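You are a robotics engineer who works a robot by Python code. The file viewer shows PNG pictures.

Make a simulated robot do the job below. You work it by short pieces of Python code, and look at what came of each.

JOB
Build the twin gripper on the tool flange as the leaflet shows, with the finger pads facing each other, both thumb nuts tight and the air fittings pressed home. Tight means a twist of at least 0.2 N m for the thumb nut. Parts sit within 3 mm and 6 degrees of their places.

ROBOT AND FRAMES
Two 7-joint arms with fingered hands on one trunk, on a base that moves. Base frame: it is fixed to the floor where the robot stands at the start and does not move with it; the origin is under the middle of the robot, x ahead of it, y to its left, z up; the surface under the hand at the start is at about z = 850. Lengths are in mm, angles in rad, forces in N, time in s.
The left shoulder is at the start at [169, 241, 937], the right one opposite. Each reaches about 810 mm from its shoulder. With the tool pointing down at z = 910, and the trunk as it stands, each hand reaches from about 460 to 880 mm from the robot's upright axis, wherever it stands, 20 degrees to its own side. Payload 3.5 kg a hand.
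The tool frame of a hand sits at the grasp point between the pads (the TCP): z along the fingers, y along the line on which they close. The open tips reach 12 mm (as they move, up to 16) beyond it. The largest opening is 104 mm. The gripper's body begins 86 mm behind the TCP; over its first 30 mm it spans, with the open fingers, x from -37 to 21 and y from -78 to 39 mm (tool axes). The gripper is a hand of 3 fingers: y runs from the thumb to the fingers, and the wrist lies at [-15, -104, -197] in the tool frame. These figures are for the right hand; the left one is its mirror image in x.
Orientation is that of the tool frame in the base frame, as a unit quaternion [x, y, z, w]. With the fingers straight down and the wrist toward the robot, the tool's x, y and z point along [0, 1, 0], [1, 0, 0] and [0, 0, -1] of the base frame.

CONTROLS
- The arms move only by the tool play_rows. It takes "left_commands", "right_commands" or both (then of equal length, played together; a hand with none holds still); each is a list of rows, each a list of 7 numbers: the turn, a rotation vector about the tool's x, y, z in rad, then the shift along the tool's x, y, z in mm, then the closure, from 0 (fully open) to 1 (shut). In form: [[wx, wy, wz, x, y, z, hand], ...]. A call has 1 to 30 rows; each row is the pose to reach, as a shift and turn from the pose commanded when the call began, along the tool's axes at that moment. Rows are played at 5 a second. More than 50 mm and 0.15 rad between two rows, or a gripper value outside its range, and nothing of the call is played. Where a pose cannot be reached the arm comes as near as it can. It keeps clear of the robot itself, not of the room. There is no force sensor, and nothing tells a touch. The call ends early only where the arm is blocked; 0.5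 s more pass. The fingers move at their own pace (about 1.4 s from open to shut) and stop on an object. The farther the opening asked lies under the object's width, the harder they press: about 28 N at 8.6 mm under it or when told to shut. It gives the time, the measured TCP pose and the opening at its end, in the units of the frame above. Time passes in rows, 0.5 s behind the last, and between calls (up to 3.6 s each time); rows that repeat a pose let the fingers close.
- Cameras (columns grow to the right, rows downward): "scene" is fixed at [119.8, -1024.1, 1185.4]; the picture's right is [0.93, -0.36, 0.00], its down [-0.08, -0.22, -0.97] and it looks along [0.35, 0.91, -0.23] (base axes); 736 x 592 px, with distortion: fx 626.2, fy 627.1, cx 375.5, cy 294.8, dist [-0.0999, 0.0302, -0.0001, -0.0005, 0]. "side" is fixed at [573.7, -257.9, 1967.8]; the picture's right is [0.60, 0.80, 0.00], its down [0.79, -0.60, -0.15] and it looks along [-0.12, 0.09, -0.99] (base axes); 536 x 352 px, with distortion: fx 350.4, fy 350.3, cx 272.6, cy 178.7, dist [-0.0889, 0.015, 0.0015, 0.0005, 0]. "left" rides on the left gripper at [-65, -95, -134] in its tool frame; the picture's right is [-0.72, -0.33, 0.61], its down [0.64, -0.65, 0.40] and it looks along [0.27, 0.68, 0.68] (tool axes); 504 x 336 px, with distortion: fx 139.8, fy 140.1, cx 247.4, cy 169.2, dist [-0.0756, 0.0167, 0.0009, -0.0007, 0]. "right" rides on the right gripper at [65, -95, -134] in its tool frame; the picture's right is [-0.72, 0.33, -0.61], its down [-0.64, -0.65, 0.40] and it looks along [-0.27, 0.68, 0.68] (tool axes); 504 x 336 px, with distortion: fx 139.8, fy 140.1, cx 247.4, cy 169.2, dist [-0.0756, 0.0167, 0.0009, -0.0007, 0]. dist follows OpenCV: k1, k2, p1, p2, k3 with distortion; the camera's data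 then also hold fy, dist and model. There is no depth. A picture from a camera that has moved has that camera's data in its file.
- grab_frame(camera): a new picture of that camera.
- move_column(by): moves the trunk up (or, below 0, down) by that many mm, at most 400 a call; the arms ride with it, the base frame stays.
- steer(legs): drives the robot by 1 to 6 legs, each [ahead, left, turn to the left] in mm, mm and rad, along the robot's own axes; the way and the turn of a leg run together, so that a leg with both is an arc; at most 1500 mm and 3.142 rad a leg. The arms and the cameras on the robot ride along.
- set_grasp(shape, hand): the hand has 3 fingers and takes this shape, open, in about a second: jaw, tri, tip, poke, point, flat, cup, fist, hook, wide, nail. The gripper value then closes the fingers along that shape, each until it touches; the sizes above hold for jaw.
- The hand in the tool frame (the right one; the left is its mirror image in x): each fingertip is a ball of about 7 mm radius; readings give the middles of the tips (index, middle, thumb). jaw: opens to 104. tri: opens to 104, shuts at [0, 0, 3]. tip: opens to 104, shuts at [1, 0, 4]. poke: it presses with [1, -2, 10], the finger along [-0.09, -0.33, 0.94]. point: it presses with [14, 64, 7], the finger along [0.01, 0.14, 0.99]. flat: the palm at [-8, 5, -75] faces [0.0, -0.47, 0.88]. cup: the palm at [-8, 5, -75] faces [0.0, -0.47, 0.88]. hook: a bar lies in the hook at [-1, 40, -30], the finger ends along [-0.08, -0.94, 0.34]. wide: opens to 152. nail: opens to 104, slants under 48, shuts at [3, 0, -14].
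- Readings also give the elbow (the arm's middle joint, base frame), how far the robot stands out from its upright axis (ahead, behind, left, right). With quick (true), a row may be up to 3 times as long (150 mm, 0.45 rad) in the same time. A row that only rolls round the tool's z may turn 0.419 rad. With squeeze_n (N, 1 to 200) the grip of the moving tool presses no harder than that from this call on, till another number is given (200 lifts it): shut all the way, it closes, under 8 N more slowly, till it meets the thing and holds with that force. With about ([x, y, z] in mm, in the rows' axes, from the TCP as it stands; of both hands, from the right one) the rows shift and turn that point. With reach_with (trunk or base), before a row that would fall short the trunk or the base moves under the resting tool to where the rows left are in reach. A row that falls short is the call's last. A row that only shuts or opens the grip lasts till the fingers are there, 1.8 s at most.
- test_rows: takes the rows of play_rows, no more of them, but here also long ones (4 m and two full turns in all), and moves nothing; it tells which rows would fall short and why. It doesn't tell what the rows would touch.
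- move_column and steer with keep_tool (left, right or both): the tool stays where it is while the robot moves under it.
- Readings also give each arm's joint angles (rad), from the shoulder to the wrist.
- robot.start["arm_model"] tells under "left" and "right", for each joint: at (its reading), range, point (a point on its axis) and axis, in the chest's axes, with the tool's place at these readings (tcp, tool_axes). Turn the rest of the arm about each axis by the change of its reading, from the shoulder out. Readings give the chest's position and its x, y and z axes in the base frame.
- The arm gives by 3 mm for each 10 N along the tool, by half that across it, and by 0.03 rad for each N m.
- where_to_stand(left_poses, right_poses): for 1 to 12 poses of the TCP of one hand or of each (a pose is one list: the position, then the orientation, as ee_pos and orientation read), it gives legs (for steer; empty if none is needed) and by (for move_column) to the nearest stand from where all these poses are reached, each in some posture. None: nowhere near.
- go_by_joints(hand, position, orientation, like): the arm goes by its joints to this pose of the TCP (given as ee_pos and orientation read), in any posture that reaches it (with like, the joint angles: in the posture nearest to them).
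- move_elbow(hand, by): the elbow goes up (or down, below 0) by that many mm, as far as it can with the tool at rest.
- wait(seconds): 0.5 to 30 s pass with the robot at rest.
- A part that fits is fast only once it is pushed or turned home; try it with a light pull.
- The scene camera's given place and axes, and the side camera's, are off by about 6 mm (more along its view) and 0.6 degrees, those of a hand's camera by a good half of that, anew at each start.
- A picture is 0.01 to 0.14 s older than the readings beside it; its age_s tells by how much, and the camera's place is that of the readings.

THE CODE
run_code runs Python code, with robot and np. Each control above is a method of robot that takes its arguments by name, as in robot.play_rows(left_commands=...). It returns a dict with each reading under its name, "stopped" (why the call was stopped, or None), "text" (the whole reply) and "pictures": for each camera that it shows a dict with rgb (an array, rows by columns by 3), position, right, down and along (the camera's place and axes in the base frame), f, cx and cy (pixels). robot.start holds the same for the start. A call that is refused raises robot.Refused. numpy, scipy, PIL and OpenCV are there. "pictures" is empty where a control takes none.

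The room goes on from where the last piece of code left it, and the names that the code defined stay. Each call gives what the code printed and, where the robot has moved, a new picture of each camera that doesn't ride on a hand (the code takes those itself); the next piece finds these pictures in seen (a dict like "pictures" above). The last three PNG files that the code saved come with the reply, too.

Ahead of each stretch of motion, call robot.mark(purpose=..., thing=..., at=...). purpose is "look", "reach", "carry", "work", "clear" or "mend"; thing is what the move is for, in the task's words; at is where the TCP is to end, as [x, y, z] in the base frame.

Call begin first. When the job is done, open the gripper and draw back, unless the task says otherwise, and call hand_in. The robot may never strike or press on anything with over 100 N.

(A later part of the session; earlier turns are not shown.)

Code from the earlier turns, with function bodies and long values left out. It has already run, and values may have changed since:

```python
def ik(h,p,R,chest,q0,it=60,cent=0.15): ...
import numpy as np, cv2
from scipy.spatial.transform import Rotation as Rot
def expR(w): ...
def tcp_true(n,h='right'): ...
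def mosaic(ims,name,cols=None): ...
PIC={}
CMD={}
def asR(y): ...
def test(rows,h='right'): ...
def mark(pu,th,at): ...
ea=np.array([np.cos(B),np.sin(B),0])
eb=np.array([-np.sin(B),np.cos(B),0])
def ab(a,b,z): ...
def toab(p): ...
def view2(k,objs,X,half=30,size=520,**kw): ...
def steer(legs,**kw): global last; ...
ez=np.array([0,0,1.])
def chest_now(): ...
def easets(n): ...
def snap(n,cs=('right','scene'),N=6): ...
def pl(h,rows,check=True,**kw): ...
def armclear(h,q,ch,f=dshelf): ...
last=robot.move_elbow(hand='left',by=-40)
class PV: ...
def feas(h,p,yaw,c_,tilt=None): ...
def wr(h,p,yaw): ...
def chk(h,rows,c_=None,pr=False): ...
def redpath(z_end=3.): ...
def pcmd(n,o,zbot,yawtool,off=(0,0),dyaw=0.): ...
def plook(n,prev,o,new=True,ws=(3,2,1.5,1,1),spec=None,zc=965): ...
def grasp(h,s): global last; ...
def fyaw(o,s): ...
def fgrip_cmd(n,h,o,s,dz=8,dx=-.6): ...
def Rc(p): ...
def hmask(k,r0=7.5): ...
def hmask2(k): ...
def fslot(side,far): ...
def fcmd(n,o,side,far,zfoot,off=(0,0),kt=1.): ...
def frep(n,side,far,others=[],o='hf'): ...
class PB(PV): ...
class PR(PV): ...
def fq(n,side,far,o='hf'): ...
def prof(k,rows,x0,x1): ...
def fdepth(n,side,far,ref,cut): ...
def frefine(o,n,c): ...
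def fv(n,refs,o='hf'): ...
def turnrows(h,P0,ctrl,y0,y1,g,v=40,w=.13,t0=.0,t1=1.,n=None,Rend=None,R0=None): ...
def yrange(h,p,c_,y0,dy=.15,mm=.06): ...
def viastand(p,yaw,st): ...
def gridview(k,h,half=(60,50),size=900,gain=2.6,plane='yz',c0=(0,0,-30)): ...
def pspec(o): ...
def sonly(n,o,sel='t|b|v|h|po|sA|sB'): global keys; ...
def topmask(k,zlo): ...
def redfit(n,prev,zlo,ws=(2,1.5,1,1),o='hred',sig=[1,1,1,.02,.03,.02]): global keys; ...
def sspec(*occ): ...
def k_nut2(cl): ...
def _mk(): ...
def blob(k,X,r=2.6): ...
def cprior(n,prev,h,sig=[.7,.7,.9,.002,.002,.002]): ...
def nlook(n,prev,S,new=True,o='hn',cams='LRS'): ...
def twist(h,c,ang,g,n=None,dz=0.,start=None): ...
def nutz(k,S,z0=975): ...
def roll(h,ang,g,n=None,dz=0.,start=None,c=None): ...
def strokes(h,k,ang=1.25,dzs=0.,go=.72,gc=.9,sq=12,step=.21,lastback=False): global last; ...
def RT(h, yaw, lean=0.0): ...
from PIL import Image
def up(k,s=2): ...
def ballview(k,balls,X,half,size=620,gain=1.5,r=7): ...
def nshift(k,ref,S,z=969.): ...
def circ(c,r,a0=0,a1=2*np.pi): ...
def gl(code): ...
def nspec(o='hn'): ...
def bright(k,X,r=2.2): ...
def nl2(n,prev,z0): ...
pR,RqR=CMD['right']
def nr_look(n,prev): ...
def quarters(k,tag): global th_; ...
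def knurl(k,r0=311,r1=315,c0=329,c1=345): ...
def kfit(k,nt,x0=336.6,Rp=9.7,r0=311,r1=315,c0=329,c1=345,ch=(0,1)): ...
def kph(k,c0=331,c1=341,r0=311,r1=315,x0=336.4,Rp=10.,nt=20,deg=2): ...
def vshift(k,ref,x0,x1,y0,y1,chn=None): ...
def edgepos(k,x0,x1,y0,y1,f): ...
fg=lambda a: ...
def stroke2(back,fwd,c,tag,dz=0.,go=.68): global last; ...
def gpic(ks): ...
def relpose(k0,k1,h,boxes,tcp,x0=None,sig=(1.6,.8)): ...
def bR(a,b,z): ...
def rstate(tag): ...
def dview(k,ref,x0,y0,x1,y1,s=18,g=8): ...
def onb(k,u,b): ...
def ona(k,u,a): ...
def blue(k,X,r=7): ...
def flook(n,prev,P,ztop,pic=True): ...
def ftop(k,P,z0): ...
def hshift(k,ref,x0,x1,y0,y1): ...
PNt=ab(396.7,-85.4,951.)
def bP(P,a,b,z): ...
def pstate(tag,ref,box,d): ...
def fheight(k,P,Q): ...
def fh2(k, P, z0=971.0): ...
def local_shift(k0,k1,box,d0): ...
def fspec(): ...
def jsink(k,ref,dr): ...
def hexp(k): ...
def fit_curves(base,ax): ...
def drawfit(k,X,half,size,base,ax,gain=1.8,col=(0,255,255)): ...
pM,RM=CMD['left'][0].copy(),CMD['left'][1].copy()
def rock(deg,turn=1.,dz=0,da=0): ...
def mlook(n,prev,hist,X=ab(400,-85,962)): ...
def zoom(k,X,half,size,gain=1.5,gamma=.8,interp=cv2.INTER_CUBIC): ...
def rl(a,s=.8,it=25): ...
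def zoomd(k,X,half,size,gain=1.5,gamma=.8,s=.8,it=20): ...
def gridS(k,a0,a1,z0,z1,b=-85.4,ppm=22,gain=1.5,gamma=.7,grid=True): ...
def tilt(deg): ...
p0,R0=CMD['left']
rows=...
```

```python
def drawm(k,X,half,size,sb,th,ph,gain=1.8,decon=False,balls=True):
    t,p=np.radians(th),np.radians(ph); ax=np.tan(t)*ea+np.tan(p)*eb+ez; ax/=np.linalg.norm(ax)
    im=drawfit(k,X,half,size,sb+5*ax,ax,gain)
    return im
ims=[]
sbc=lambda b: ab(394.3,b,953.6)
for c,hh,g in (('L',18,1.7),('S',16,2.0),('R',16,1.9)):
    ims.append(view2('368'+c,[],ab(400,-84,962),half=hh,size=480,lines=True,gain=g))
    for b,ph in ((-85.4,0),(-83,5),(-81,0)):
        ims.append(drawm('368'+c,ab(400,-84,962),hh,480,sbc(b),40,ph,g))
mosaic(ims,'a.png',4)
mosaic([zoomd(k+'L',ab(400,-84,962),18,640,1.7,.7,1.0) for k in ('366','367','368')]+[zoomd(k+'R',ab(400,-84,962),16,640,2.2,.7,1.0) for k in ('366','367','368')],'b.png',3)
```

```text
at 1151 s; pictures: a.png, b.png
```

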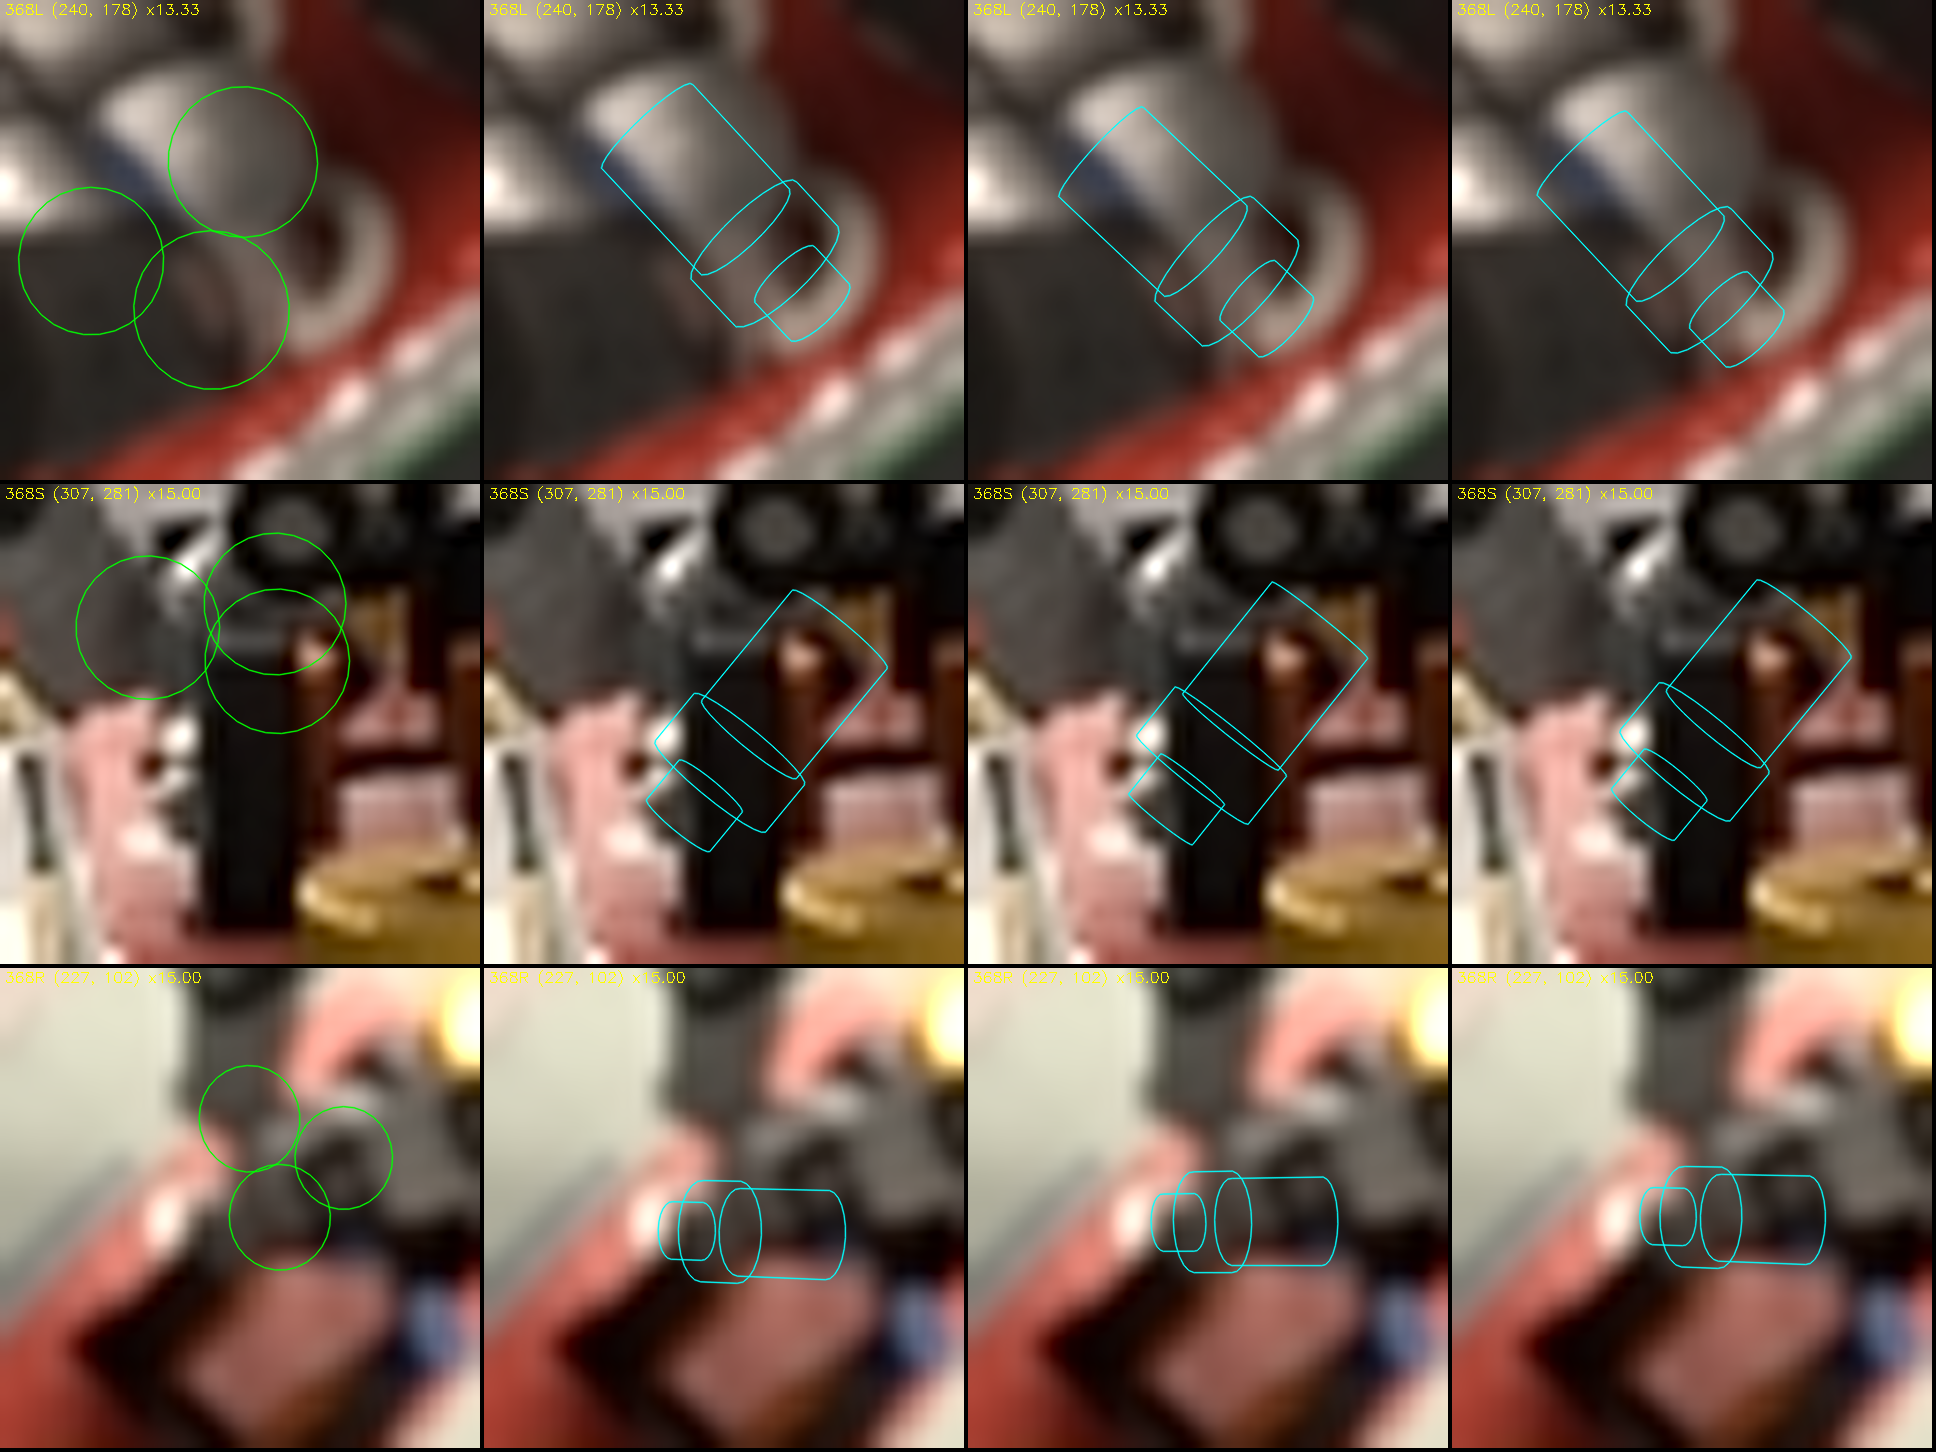

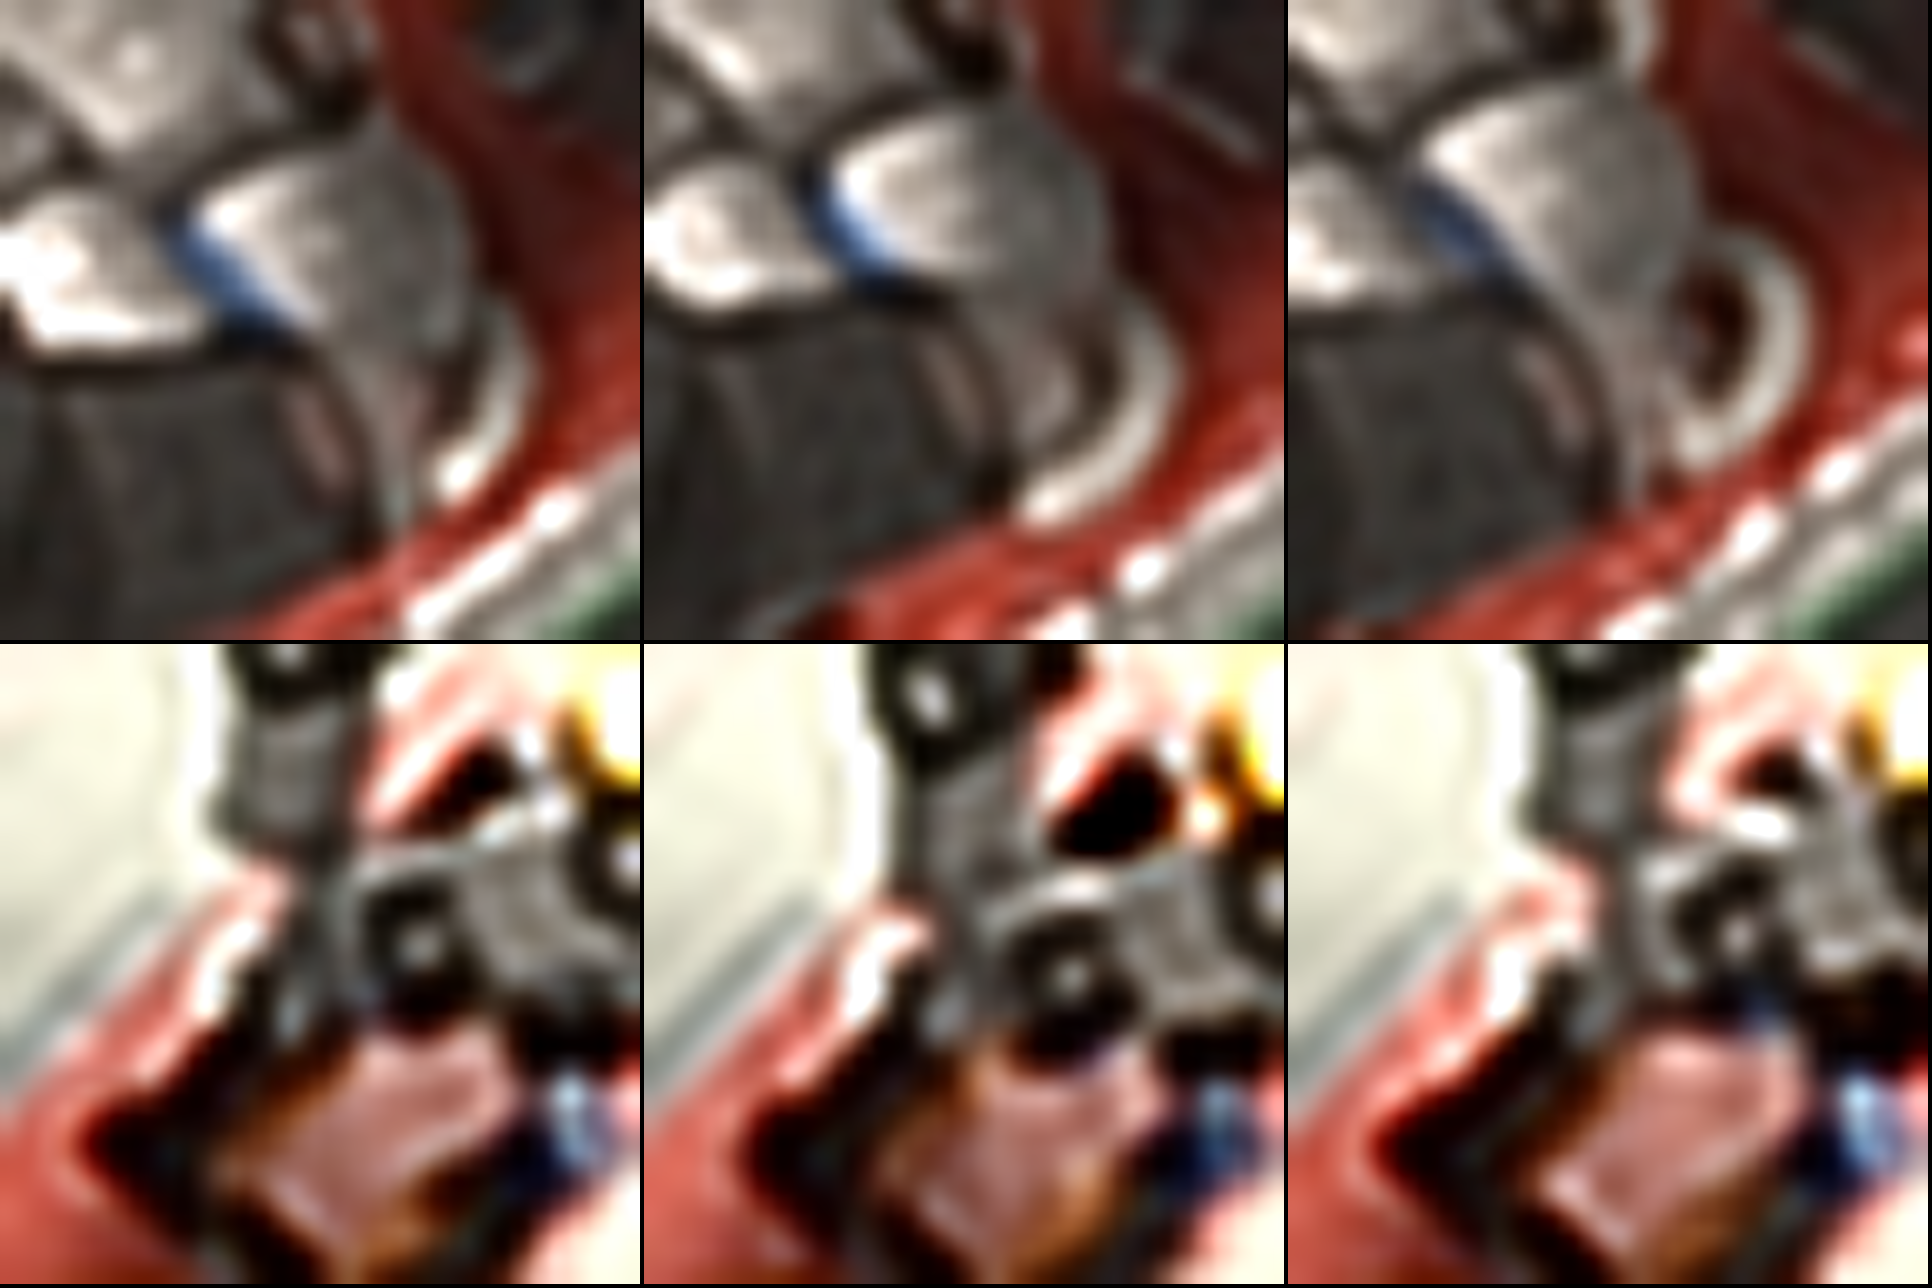

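```python
snap('369',('left','scene'),N=16)
for h in ('left','right'): cprior('369','368',h)
print('change S',np.abs(PIC['369S']['f32']-PIC['368S']['f32'])[285:310,312:335].max(),'L',np.abs(PIC['369L']['f32']-PIC['368L']['f32'])[180:210,240:275].max())
p0,R0=CMD['left']
pl('left',[(p0+dz*ez,R0,1.0) for dz in (1,2,3)],check=False)
mlook('370','368',['368'])
Image.fromarray(np.concatenate([gridS(k+'S',380,418,945,990,ppm=16,gain=1.35,gamma=.6) for k in ('368','369','370')],1)).save('b.png')
```

```text
change S 0.875 L 1.3125
t=1151.6 stop=None pos=[ 366.7 -164.4  976.2] yaw=-0.212 tilt=[ 0.057 -0.016] gap=3.8 tips=[[-8.6, 5.8, 4.1], [9.5, 7.1, 2.8], [-0.3, -6.1, 2.0]]
  q=[1.812, 0.173, -1.712, 2.391, 0.922, -1.751, 2.047] elbow=[409.2, 104.1, 1211.2] chest=[74.8, -143.3, 1188.1] base=[22.2, -138.2, -0.054]
  read-cmd=[ 3.2 -2.3 -2.4] rot=[0.017 0.002 0.003]
  TEXT: left joints allow a turn about the tool's z of: [0.175, -1.047]
left n [ 2.752 -0.759  0.803  0.013  0.023  0.008] true-cmd [ 5.2 -2.2 -1.9]
right n [ 0.516  0.566  4.173 -0.012  0.006 -0.004] true-cmd [0.8 1.8 1.7]
370 tcp [395.2 -82.1 976.7] cmd [389.7 -81.  978.6] tips [[-8.6, 5.8, 4.1], [9.5, 7.1, 2.8], [-0.3, -6.1, 2.0]] [[401.2, -90.6, 972.7], [402.3, -72.5, 974.2], [389.1, -82.4, 974.5]]
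at 1152 s; pictures: scene, side, a.png, b.png
```

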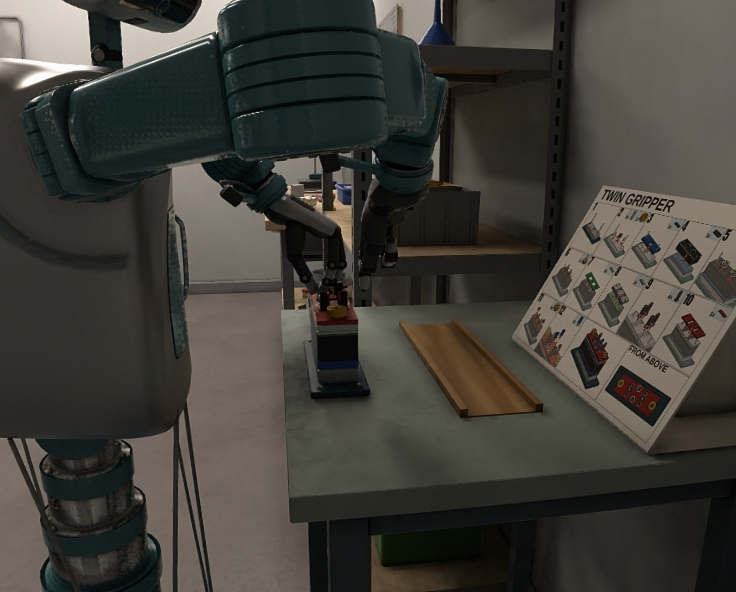

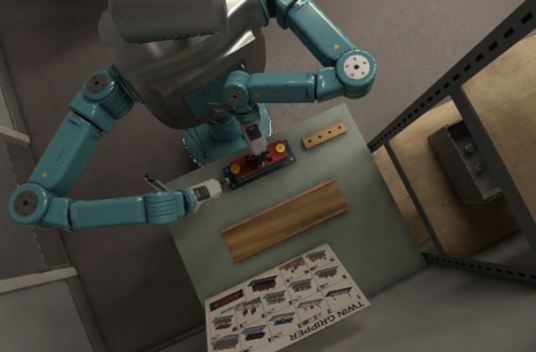

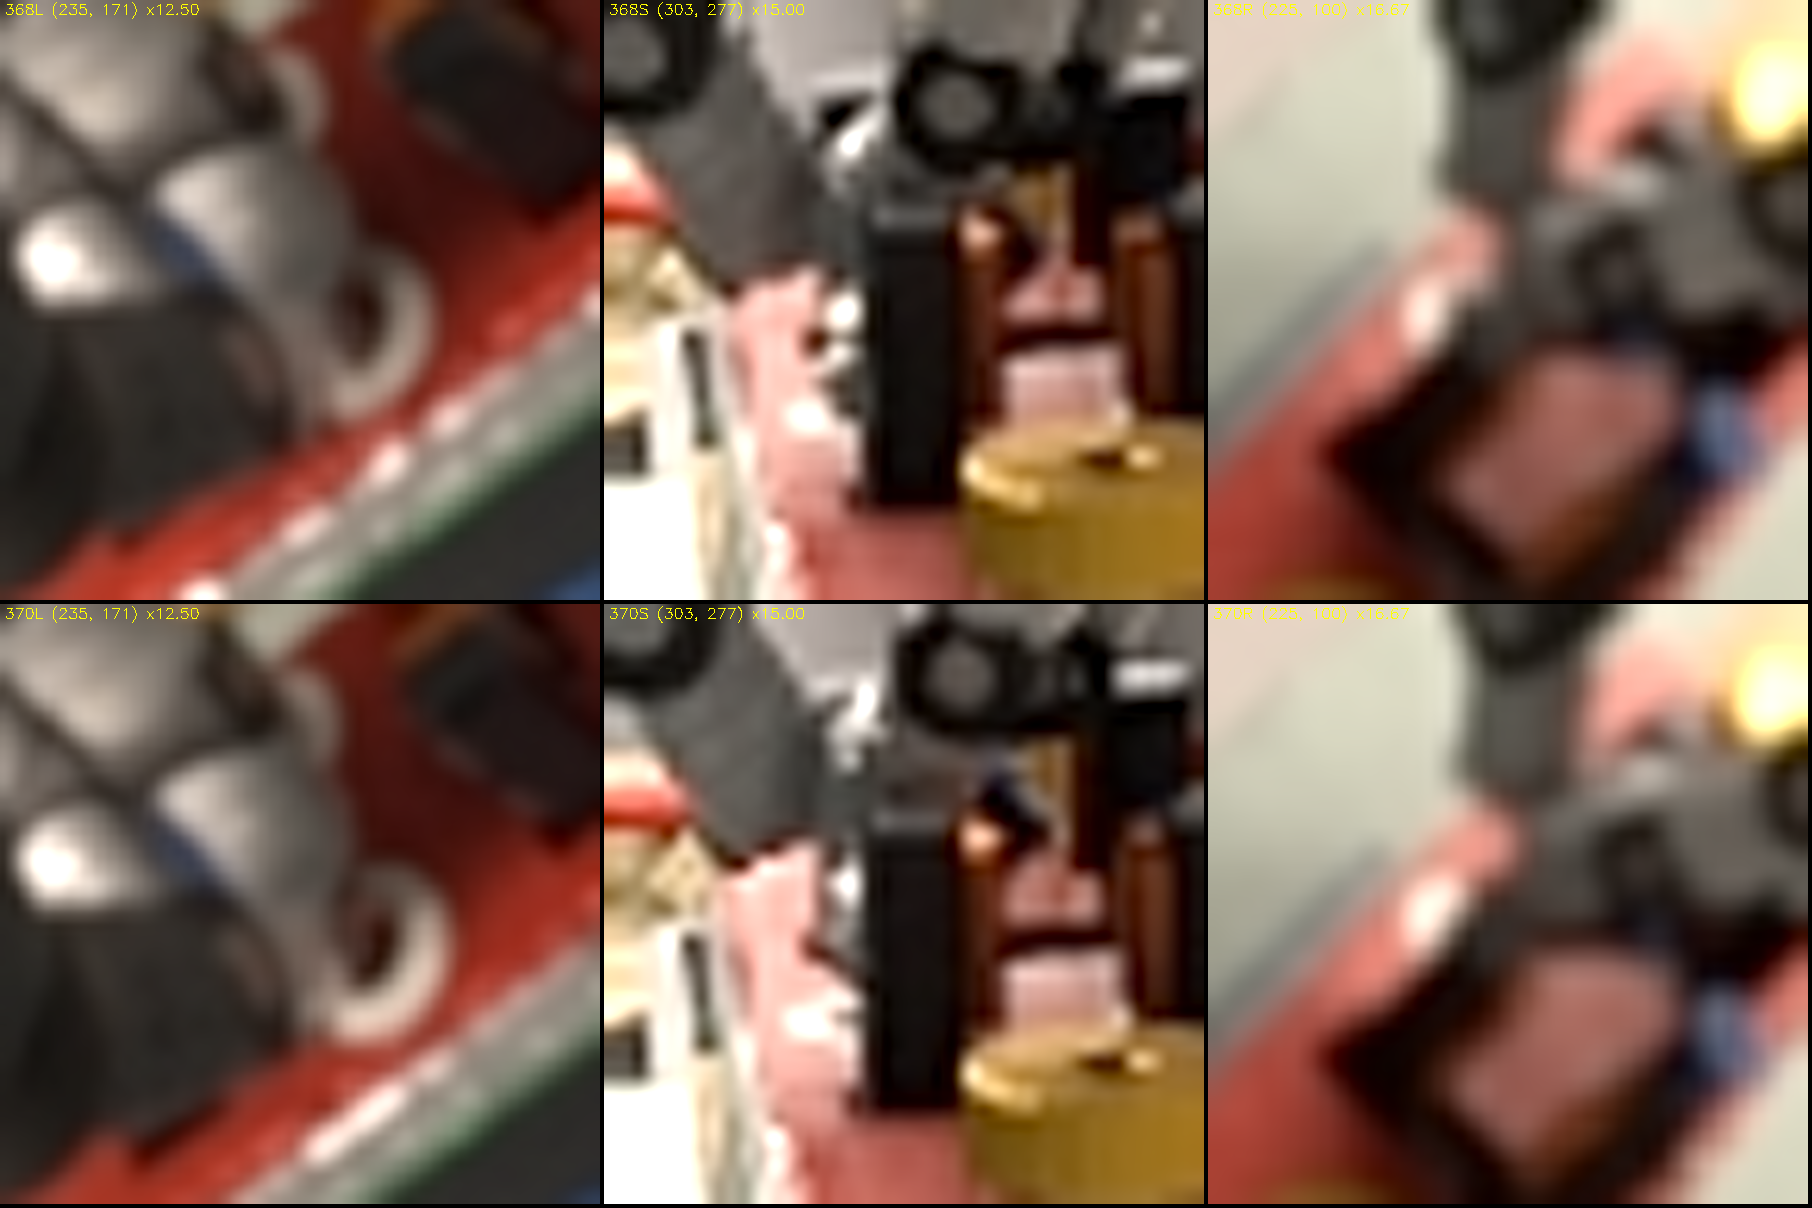

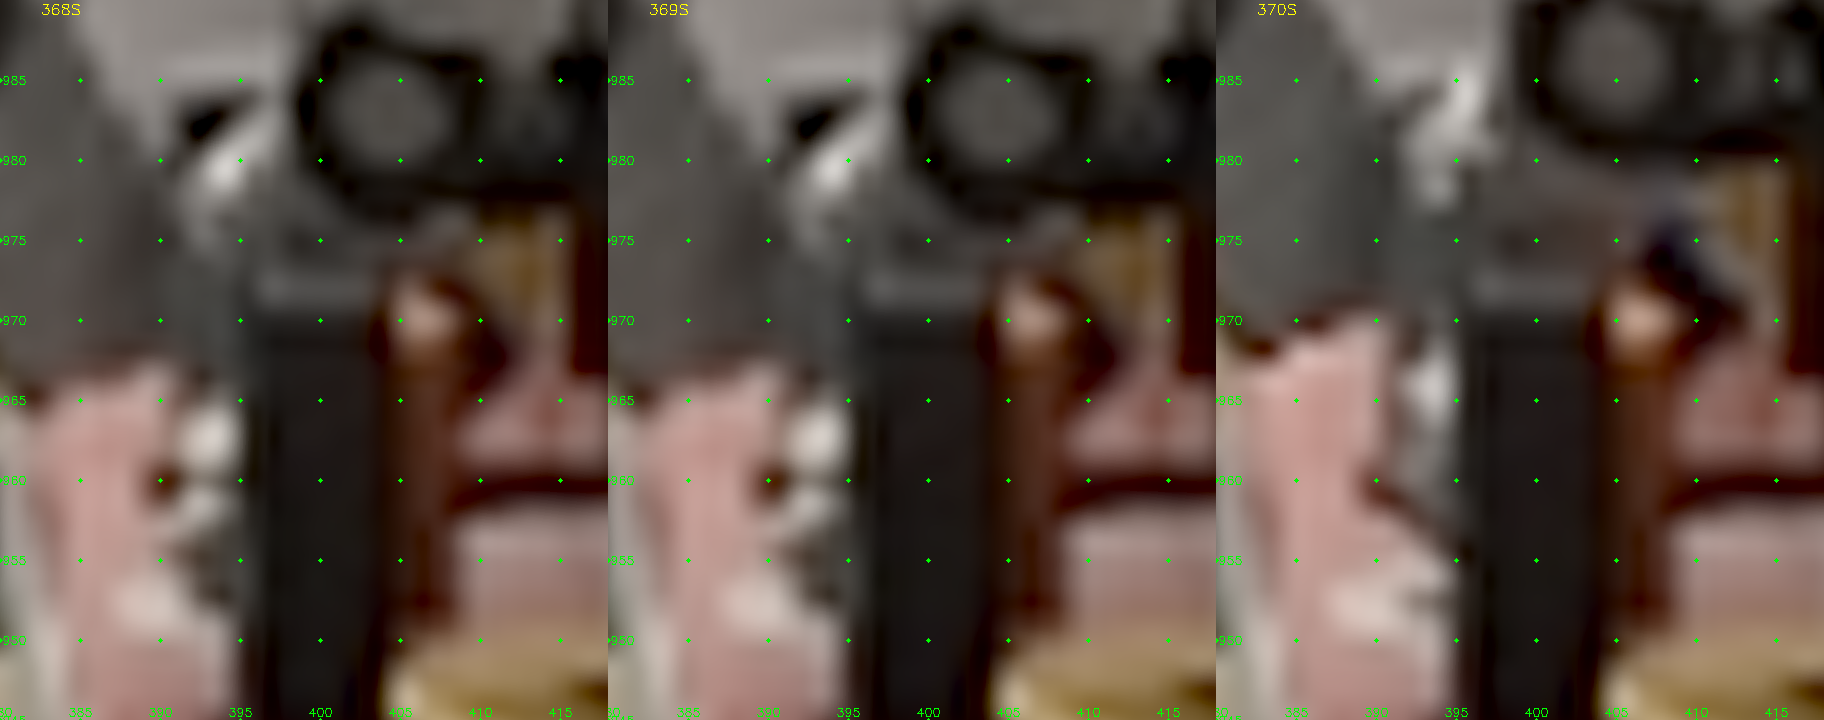

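```python
p0,R0=CMD['left']
mark('mend','second air fitting',tcp_true('370','left')[0]+30*ez)
pl('left',[(p0+f*(30*ez+2*ea),R0,1.0) for f in easets(8)])
mlook('371','370',[],X=ab(400,-82,995))
mosaic([gridS('371S',372,425,972,1025,b=-82,ppm=16,gain=1.6,gamma=.6),zoomd('371L',ab(400,-82,995),20,848,1.7,.7,1.0)],'b.png')
```

```text
t=1153.6 stop=None pos=[ 366.9 -165.5 1006.4] yaw=-0.212 tilt=[ 0.057 -0.016] gap=3.8 tips=[[-8.6, 5.8, 4.1], [9.5, 7.1, 2.8], [-0.3, -6.1, 2.0]]
  q=[1.857, 0.185, -1.618, 2.386, 1.019, -1.77, 2.007] elbow=[407.5, 112.4, 1226.9] chest=[74.9, -143.3, 1188.1] base=[22.2, -138.2, -0.054]
  read-cmd=[ 1.4 -3.  -2.2] rot=[0.017 0.002 0.003]
  TEXT: left joints allow a turn about the tool's z of: [4.712, -1.047]
left n [ 3.488 -0.027  0.056  0.012  0.016  0.009] true-cmd [ 5.2 -2.7 -2.7]
right n [ 0.598  0.529  4.111 -0.013  0.007 -0.005] true-cmd [1.  1.8 1.6]
371 tcp [ 397.3  -82.5 1005.9] cmd [ 391.7  -81.  1008.6] tips [[-8.6, 5.8, 4.1], [9.5, 7.1, 2.8], [-0.3, -6.1, 2.0]] [[403.4, -91.0, 1002.0], [404.4, -72.9, 1003.5], [391.3, -82.9, 1003.6]]
at 1154 s; pictures: scene, side, a.png, b.png
```

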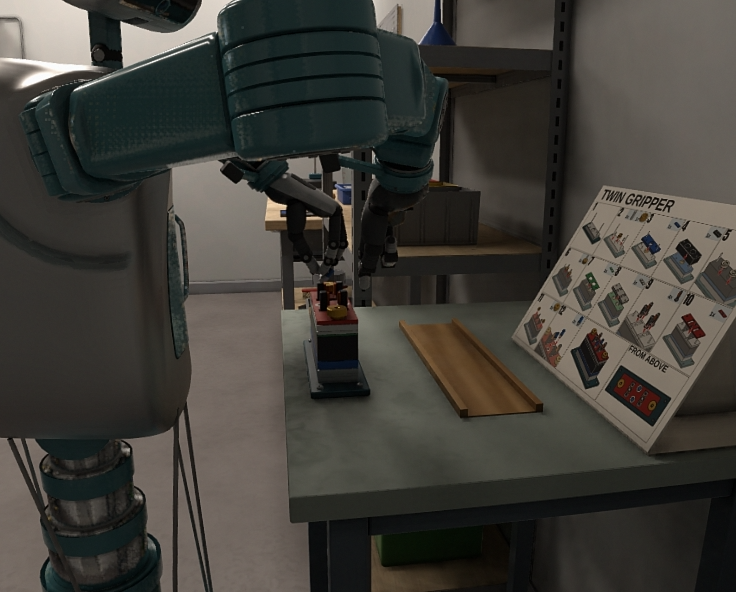

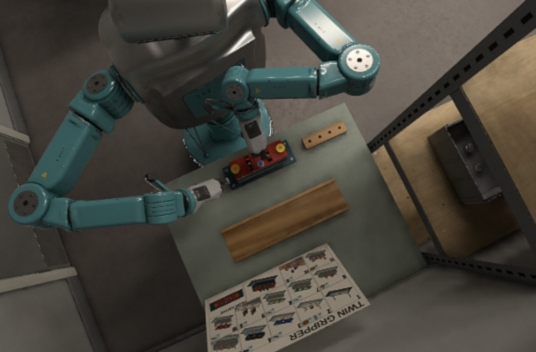

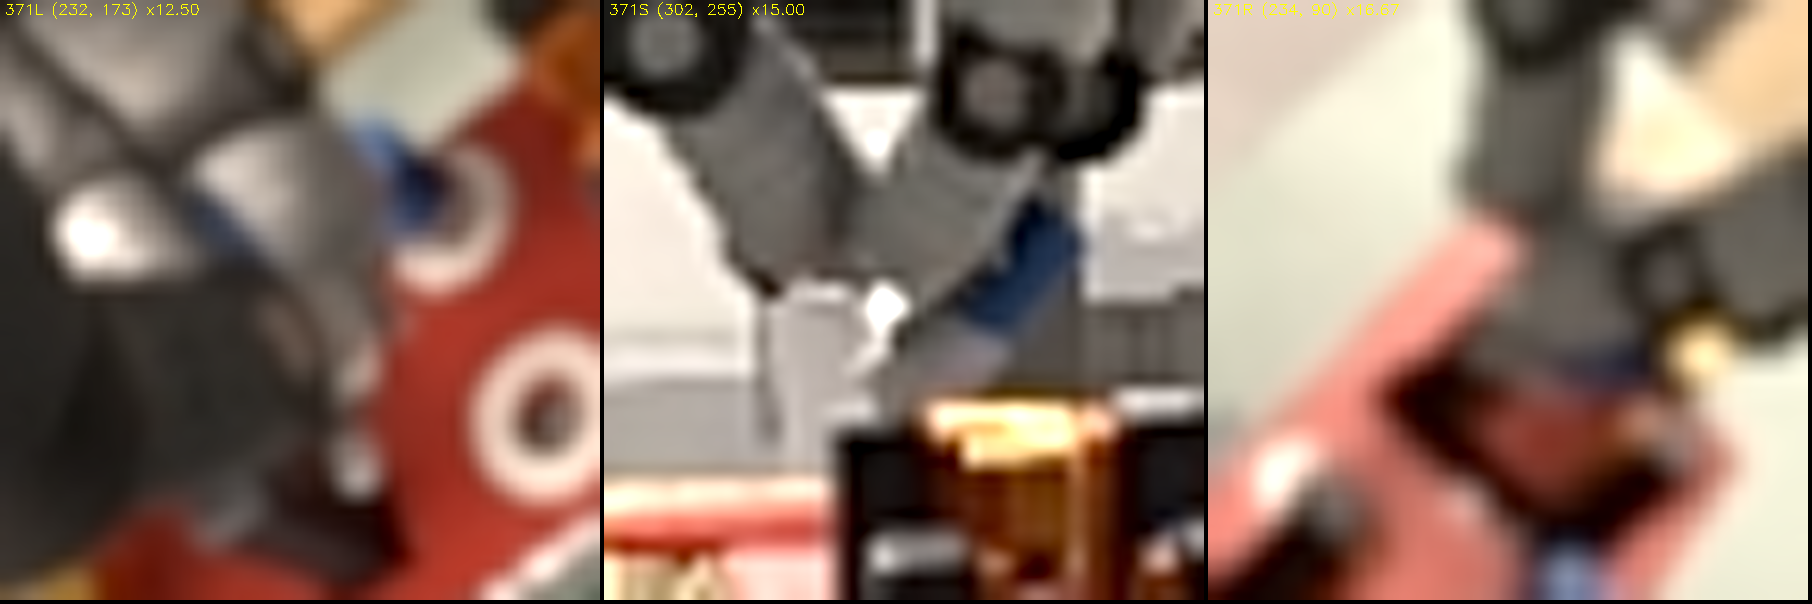

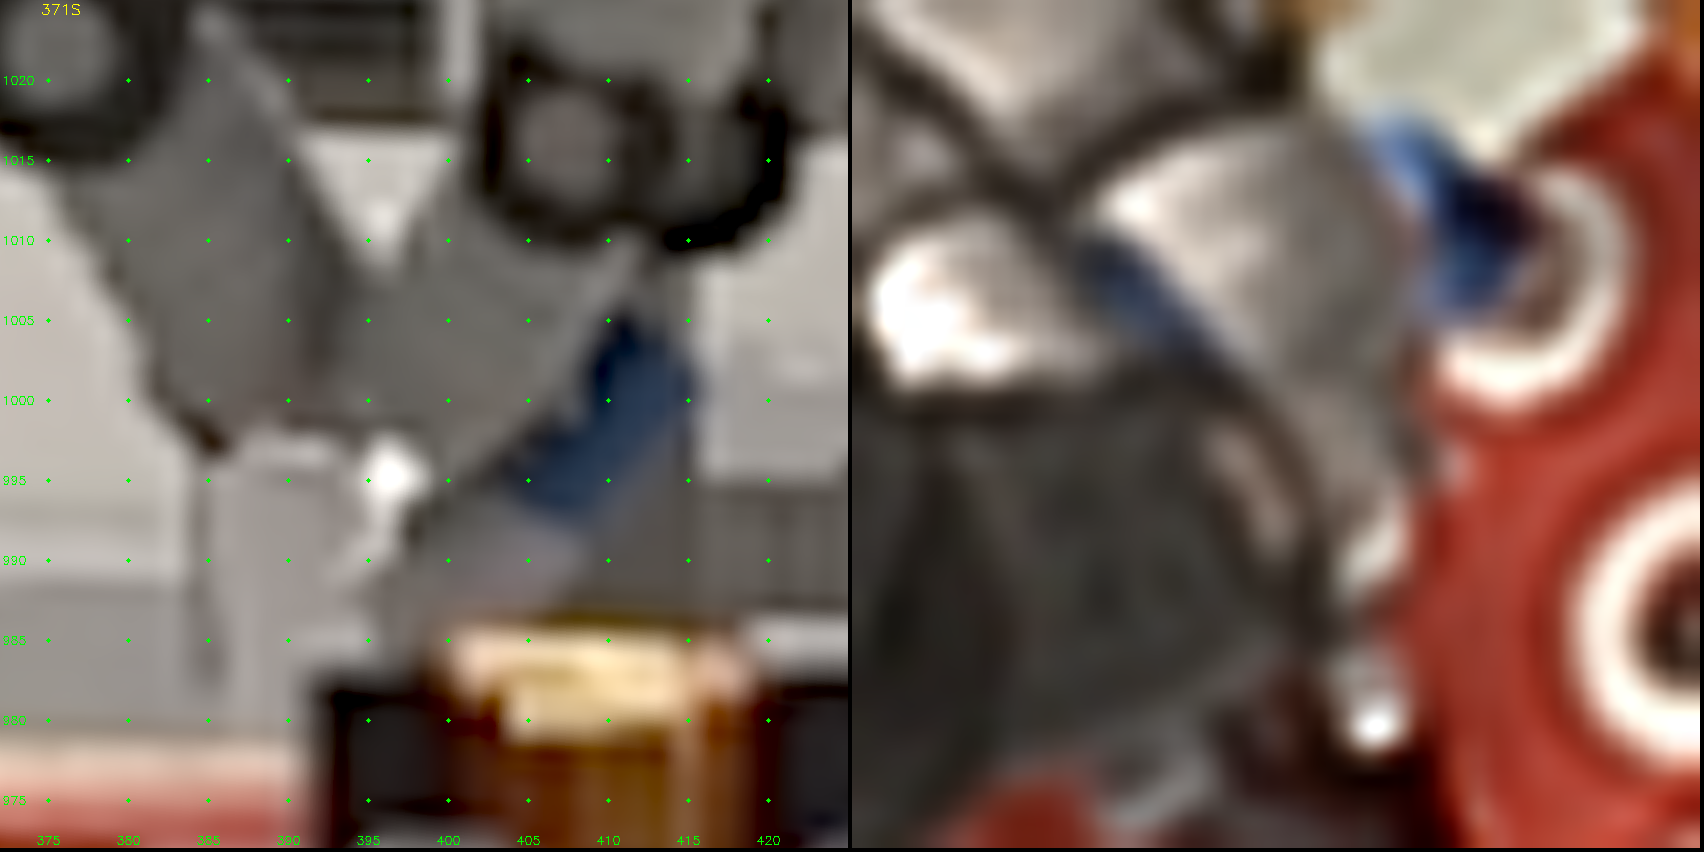

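```python
def q4(R): return [float(v) for v in Rot.from_matrix(R).as_quat()]
poseL=lambda z,t: [float(v) for v in ab(385,-84,z)]+q4(tilt(-t))
posR=[[float(v) for v in bP(PNt,2,0,z)]+q4(asR(RqR)) for z in (1005,965)]
print(robot.where_to_stand(left_poses=[poseL(965,42),poseL(1005,42),poseL(1005,4),poseL(960,48)])['text'])
print(robot.where_to_stand(left_poses=[poseL(965,42),poseL(1005,42),poseL(1005,4),poseL(960,48),[float(v) for v in ab(350,-84,975)]+q4(tilt(-42))],right_poses=posR)['text'])
```

```text
legs: [[-75.0, 0.0, 0.0]]
by: 100.0
legs: [[-150.0, 0.0, 0.0]]
by: 0.0
at 1154 s; pictures: scene, side
```

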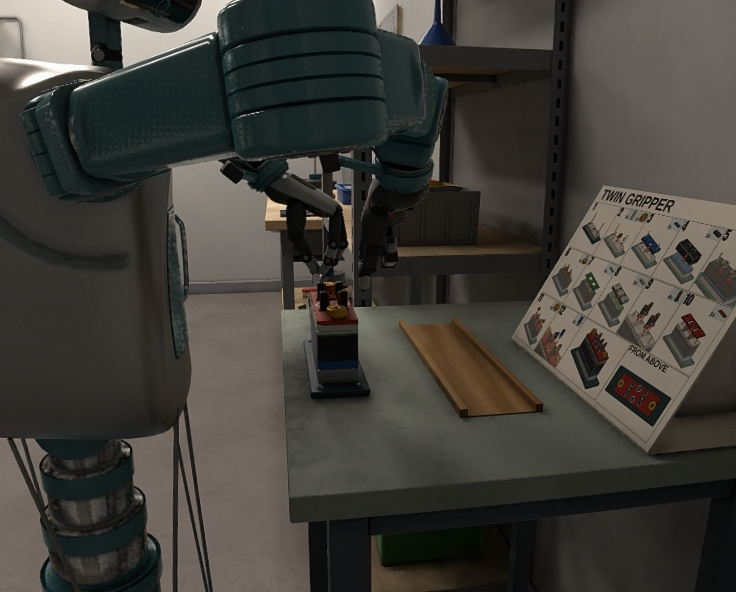

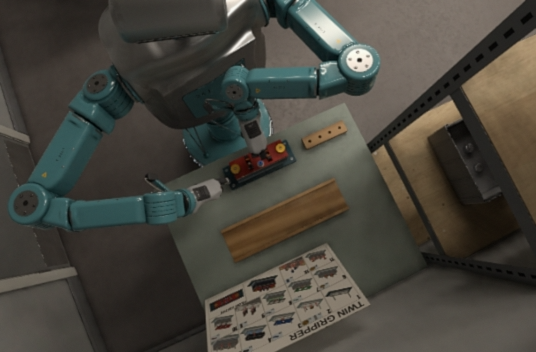

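```python
cp_,cR_=chest_now(); hd=last['robot x, y, heading'][2]; fw=np.array([np.cos(hd),np.sin(hd),0]); lf=np.array([-np.sin(hd),np.cos(hd),0])
for back in (150,180):
    print('back',back)
    for h in ('left','right'):
        q=np.array(last[h+'_joint angles'])
        for d in np.linspace(0,back,5):
            chx=(cp_-d*fw,cR_); q,e,m,pts=ik(h,CMD[h][0],CMD[h][1],chx,q,40,cent=.05)
        print(h,'end of drive',q.round(2),round(e,1),m.min().round(2),'elbow',toab(pts[3]).round(),'shelf',round(armclear(h,q,chx)))
        if h=='left':
            for t,z in ((15,1005),(30,1000),(42,990),(42,962),(48,962)):
                q,e,m,pts=ik(h,ab(385,-84,z),tilt(-t),chx,q,40,cent=.05); print('  tilt',t,z,q.round(2),round(e,1),m.min().round(2),'elbow',toab(pts[3]).round(),'wrist',toab(pts[5]).round(),'shelf',round(armclear(h,q,chx)))
        else:
            for z in (1005,965):
                q,e,m,pts=ik(h,bP(PNt,2,0,z),asR(RqR),chx,q,40,cent=.05); print('  press',z,q.round(2),round(e,1),m.min().round(2),'elbow',toab(pts[3]).round(),'wrist',toab(pts[5]).round())
```

```text
back 150
left end of drive [ 1.84  0.33 -1.65  1.96  0.95 -1.42  1.55] 0.0 0.56 elbow [ 213.  210. 1219.] shelf 230
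  tilt 15 1005 [ 1.77  0.34 -1.68  2.11  0.66 -1.52  1.68] 0.0 0.41 elbow [ 214.  213. 1198.] wrist [ 234.  -65. 1169.] shelf 229
  tilt 30 1000 [ 1.55  0.35 -1.67  2.21  0.2  -1.67  1.67] 0.0 0.3 elbow [ 209.  214. 1135.] wrist [ 197.  -65. 1119.] shelf 233
  tilt 42 990 [ 1.13  0.36 -1.5   2.22 -0.34 -1.64  1.39] 0.0 0.29 elbow [ 164.  211. 1025.] wrist [ 176.  -65. 1068.] shelf 277
  tilt 42 962 [ 0.81  0.33 -1.29  2.17 -0.53 -1.47  1.19] 0.0 0.34 elbow [110. 195. 959.] wrist [ 176.  -65. 1040.] shelf 334
  tilt 48 962 [ 0.61  0.3  -1.17  2.15 -0.74 -1.29  1.12] 0.0 0.36 elbow [ 66. 179. 926.] wrist [ 169.  -65. 1017.] shelf 366
right end of drive [ 1.59  0.75 -1.26  1.49  1.79 -1.38 -0.7 ] 0.0 0.62 elbow [ 280. -526. 1164.] shelf 493
  press 1005 [ 1.61  0.56 -1.3   1.61  1.68 -1.3  -0.4 ] 0.0 0.71 elbow [ 302. -472. 1164.] wrist [ 429. -229. 1221.]
  press 965 [ 1.52  0.56 -1.31  1.62  1.61 -1.25 -0.42] 0.0 0.76 elbow [ 299. -474. 1140.] wrist [ 429. -229. 1181.]
back 180
left end of drive [ 1.8   0.32 -1.62  1.84  0.94 -1.38  1.44] 0.0 0.63 elbow [ 186.  203. 1208.] shelf 257
  tilt 15 1005 [ 1.72  0.35 -1.63  2.    0.65 -1.46  1.58] 0.0 0.51 elbow [ 184.  210. 1185.] wrist [ 234.  -65. 1169.] shelf 259
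  tilt 30 1000 [ 1.51  0.37 -1.61  2.12  0.18 -1.58  1.59] 0.0 0.39 elbow [ 175.  214. 1124.] wrist [ 197.  -65. 1119.] shelf 266
  tilt 42 990 [ 1.15  0.37 -1.47  2.13 -0.3  -1.54  1.4 ] 0.0 0.38 elbow [ 138.  210. 1032.] wrist [ 176.  -65. 1068.] shelf 303
  tilt 42 962 [ 0.89  0.35 -1.3   2.09 -0.45 -1.41  1.25] 0.0 0.43 elbow [ 97. 196. 976.] wrist [ 176.  -65. 1040.] shelf 346
  tilt 48 962 [ 0.71  0.32 -1.19  2.07 -0.66 -1.27  1.18] 0.0 0.45 elbow [ 61. 182. 943.] wrist [ 169.  -65. 1017.] shelf 366
right end of drive [ 1.6   0.66 -1.25  1.31  1.79 -1.41 -0.79] 0.0 0.59 elbow [ 262. -507. 1165.] shelf 493
  press 1005 [ 1.61  0.49 -1.29  1.45  1.69 -1.32 -0.5 ] 0.0 0.68 elbow [ 278. -458. 1164.] wrist [ 429. -229. 1221.]
  press 965 [ 1.52  0.49 -1.29  1.45  1.63 -1.27 -0.52] 0.0 0.73 elbow [ 275. -460. 1140.] wrist [ 429. -229. 1181.]
at 1154 s; pictures: none, as the robot has not moved
```

```python
mark('mend','second air fitting',tcp_true('371','left')[0])
steer([[-175,0,0]],keep_tool='both')
mlook('372','371',['371'],X=ab(400,-82,995))
```

```text
t=1157.9 stop=None pos=[ 393.7 -346.1 1009.7] yaw=1.356 tilt=[-0.017 -0.117] gap=0.1 tips=[[14.2, 63.3, -0.1], [-9.6, -7.4, -57.3], [16.9, 31.0, -27.0]]
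  q=[1.848, 0.707, -1.674, 1.365, 2.049, -1.194, -0.831] elbow=[144.6, -563.4, 1216.7] chest=[-100.0, -134.2, 1187.0] base=[-154.6, -132.6, -0.054]
  read-cmd=[-1.7  0.9 -2.7] rot=[ 0.002 -0.004 -0.016]
t=1157.9 stop=None pos=[ 366.4 -164.7 1005.3] yaw=-0.210 tilt=[ 0.055 -0.014] gap=3.8 tips=[[-8.6, 5.8, 4.1], [9.5, 7.1, 2.8], [-0.3, -6.1, 2.0]]
  q=[1.838, 0.298, -1.667, 1.834, 0.967, -1.372, 1.473] elbow=[230.6, 152.9, 1217.1] chest=[-100.0, -134.2, 1187.0] base=[-154.6, -132.6, -0.054]
  read-cmd=[ 0.9 -2.2 -3.3] rot=[0.018 0.003 0.006]
[611.0, 240.0, 355.0, 482.0]
left n [ 3.412 -1.131  0.214  0.012  0.011  0.011] true-cmd [ 3.9 -2.6 -2.9]
right n [ 0.981  1.323  4.313 -0.014  0.008 -0.004] true-cmd [0.1 1.9 2. ]
372 tcp [ 396.1  -82.7 1005.7] cmd [ 391.7  -81.  1008.6] tips [[-8.6, 5.8, 4.1], [9.5, 7.1, 2.8], [-0.3, -6.1, 2.0]] [[402.2, -91.2, 1001.8], [403.1, -73.1, 1003.3], [390.1, -83.1, 1003.4]]
at 1158 s; pictures: scene, side, a.png
```

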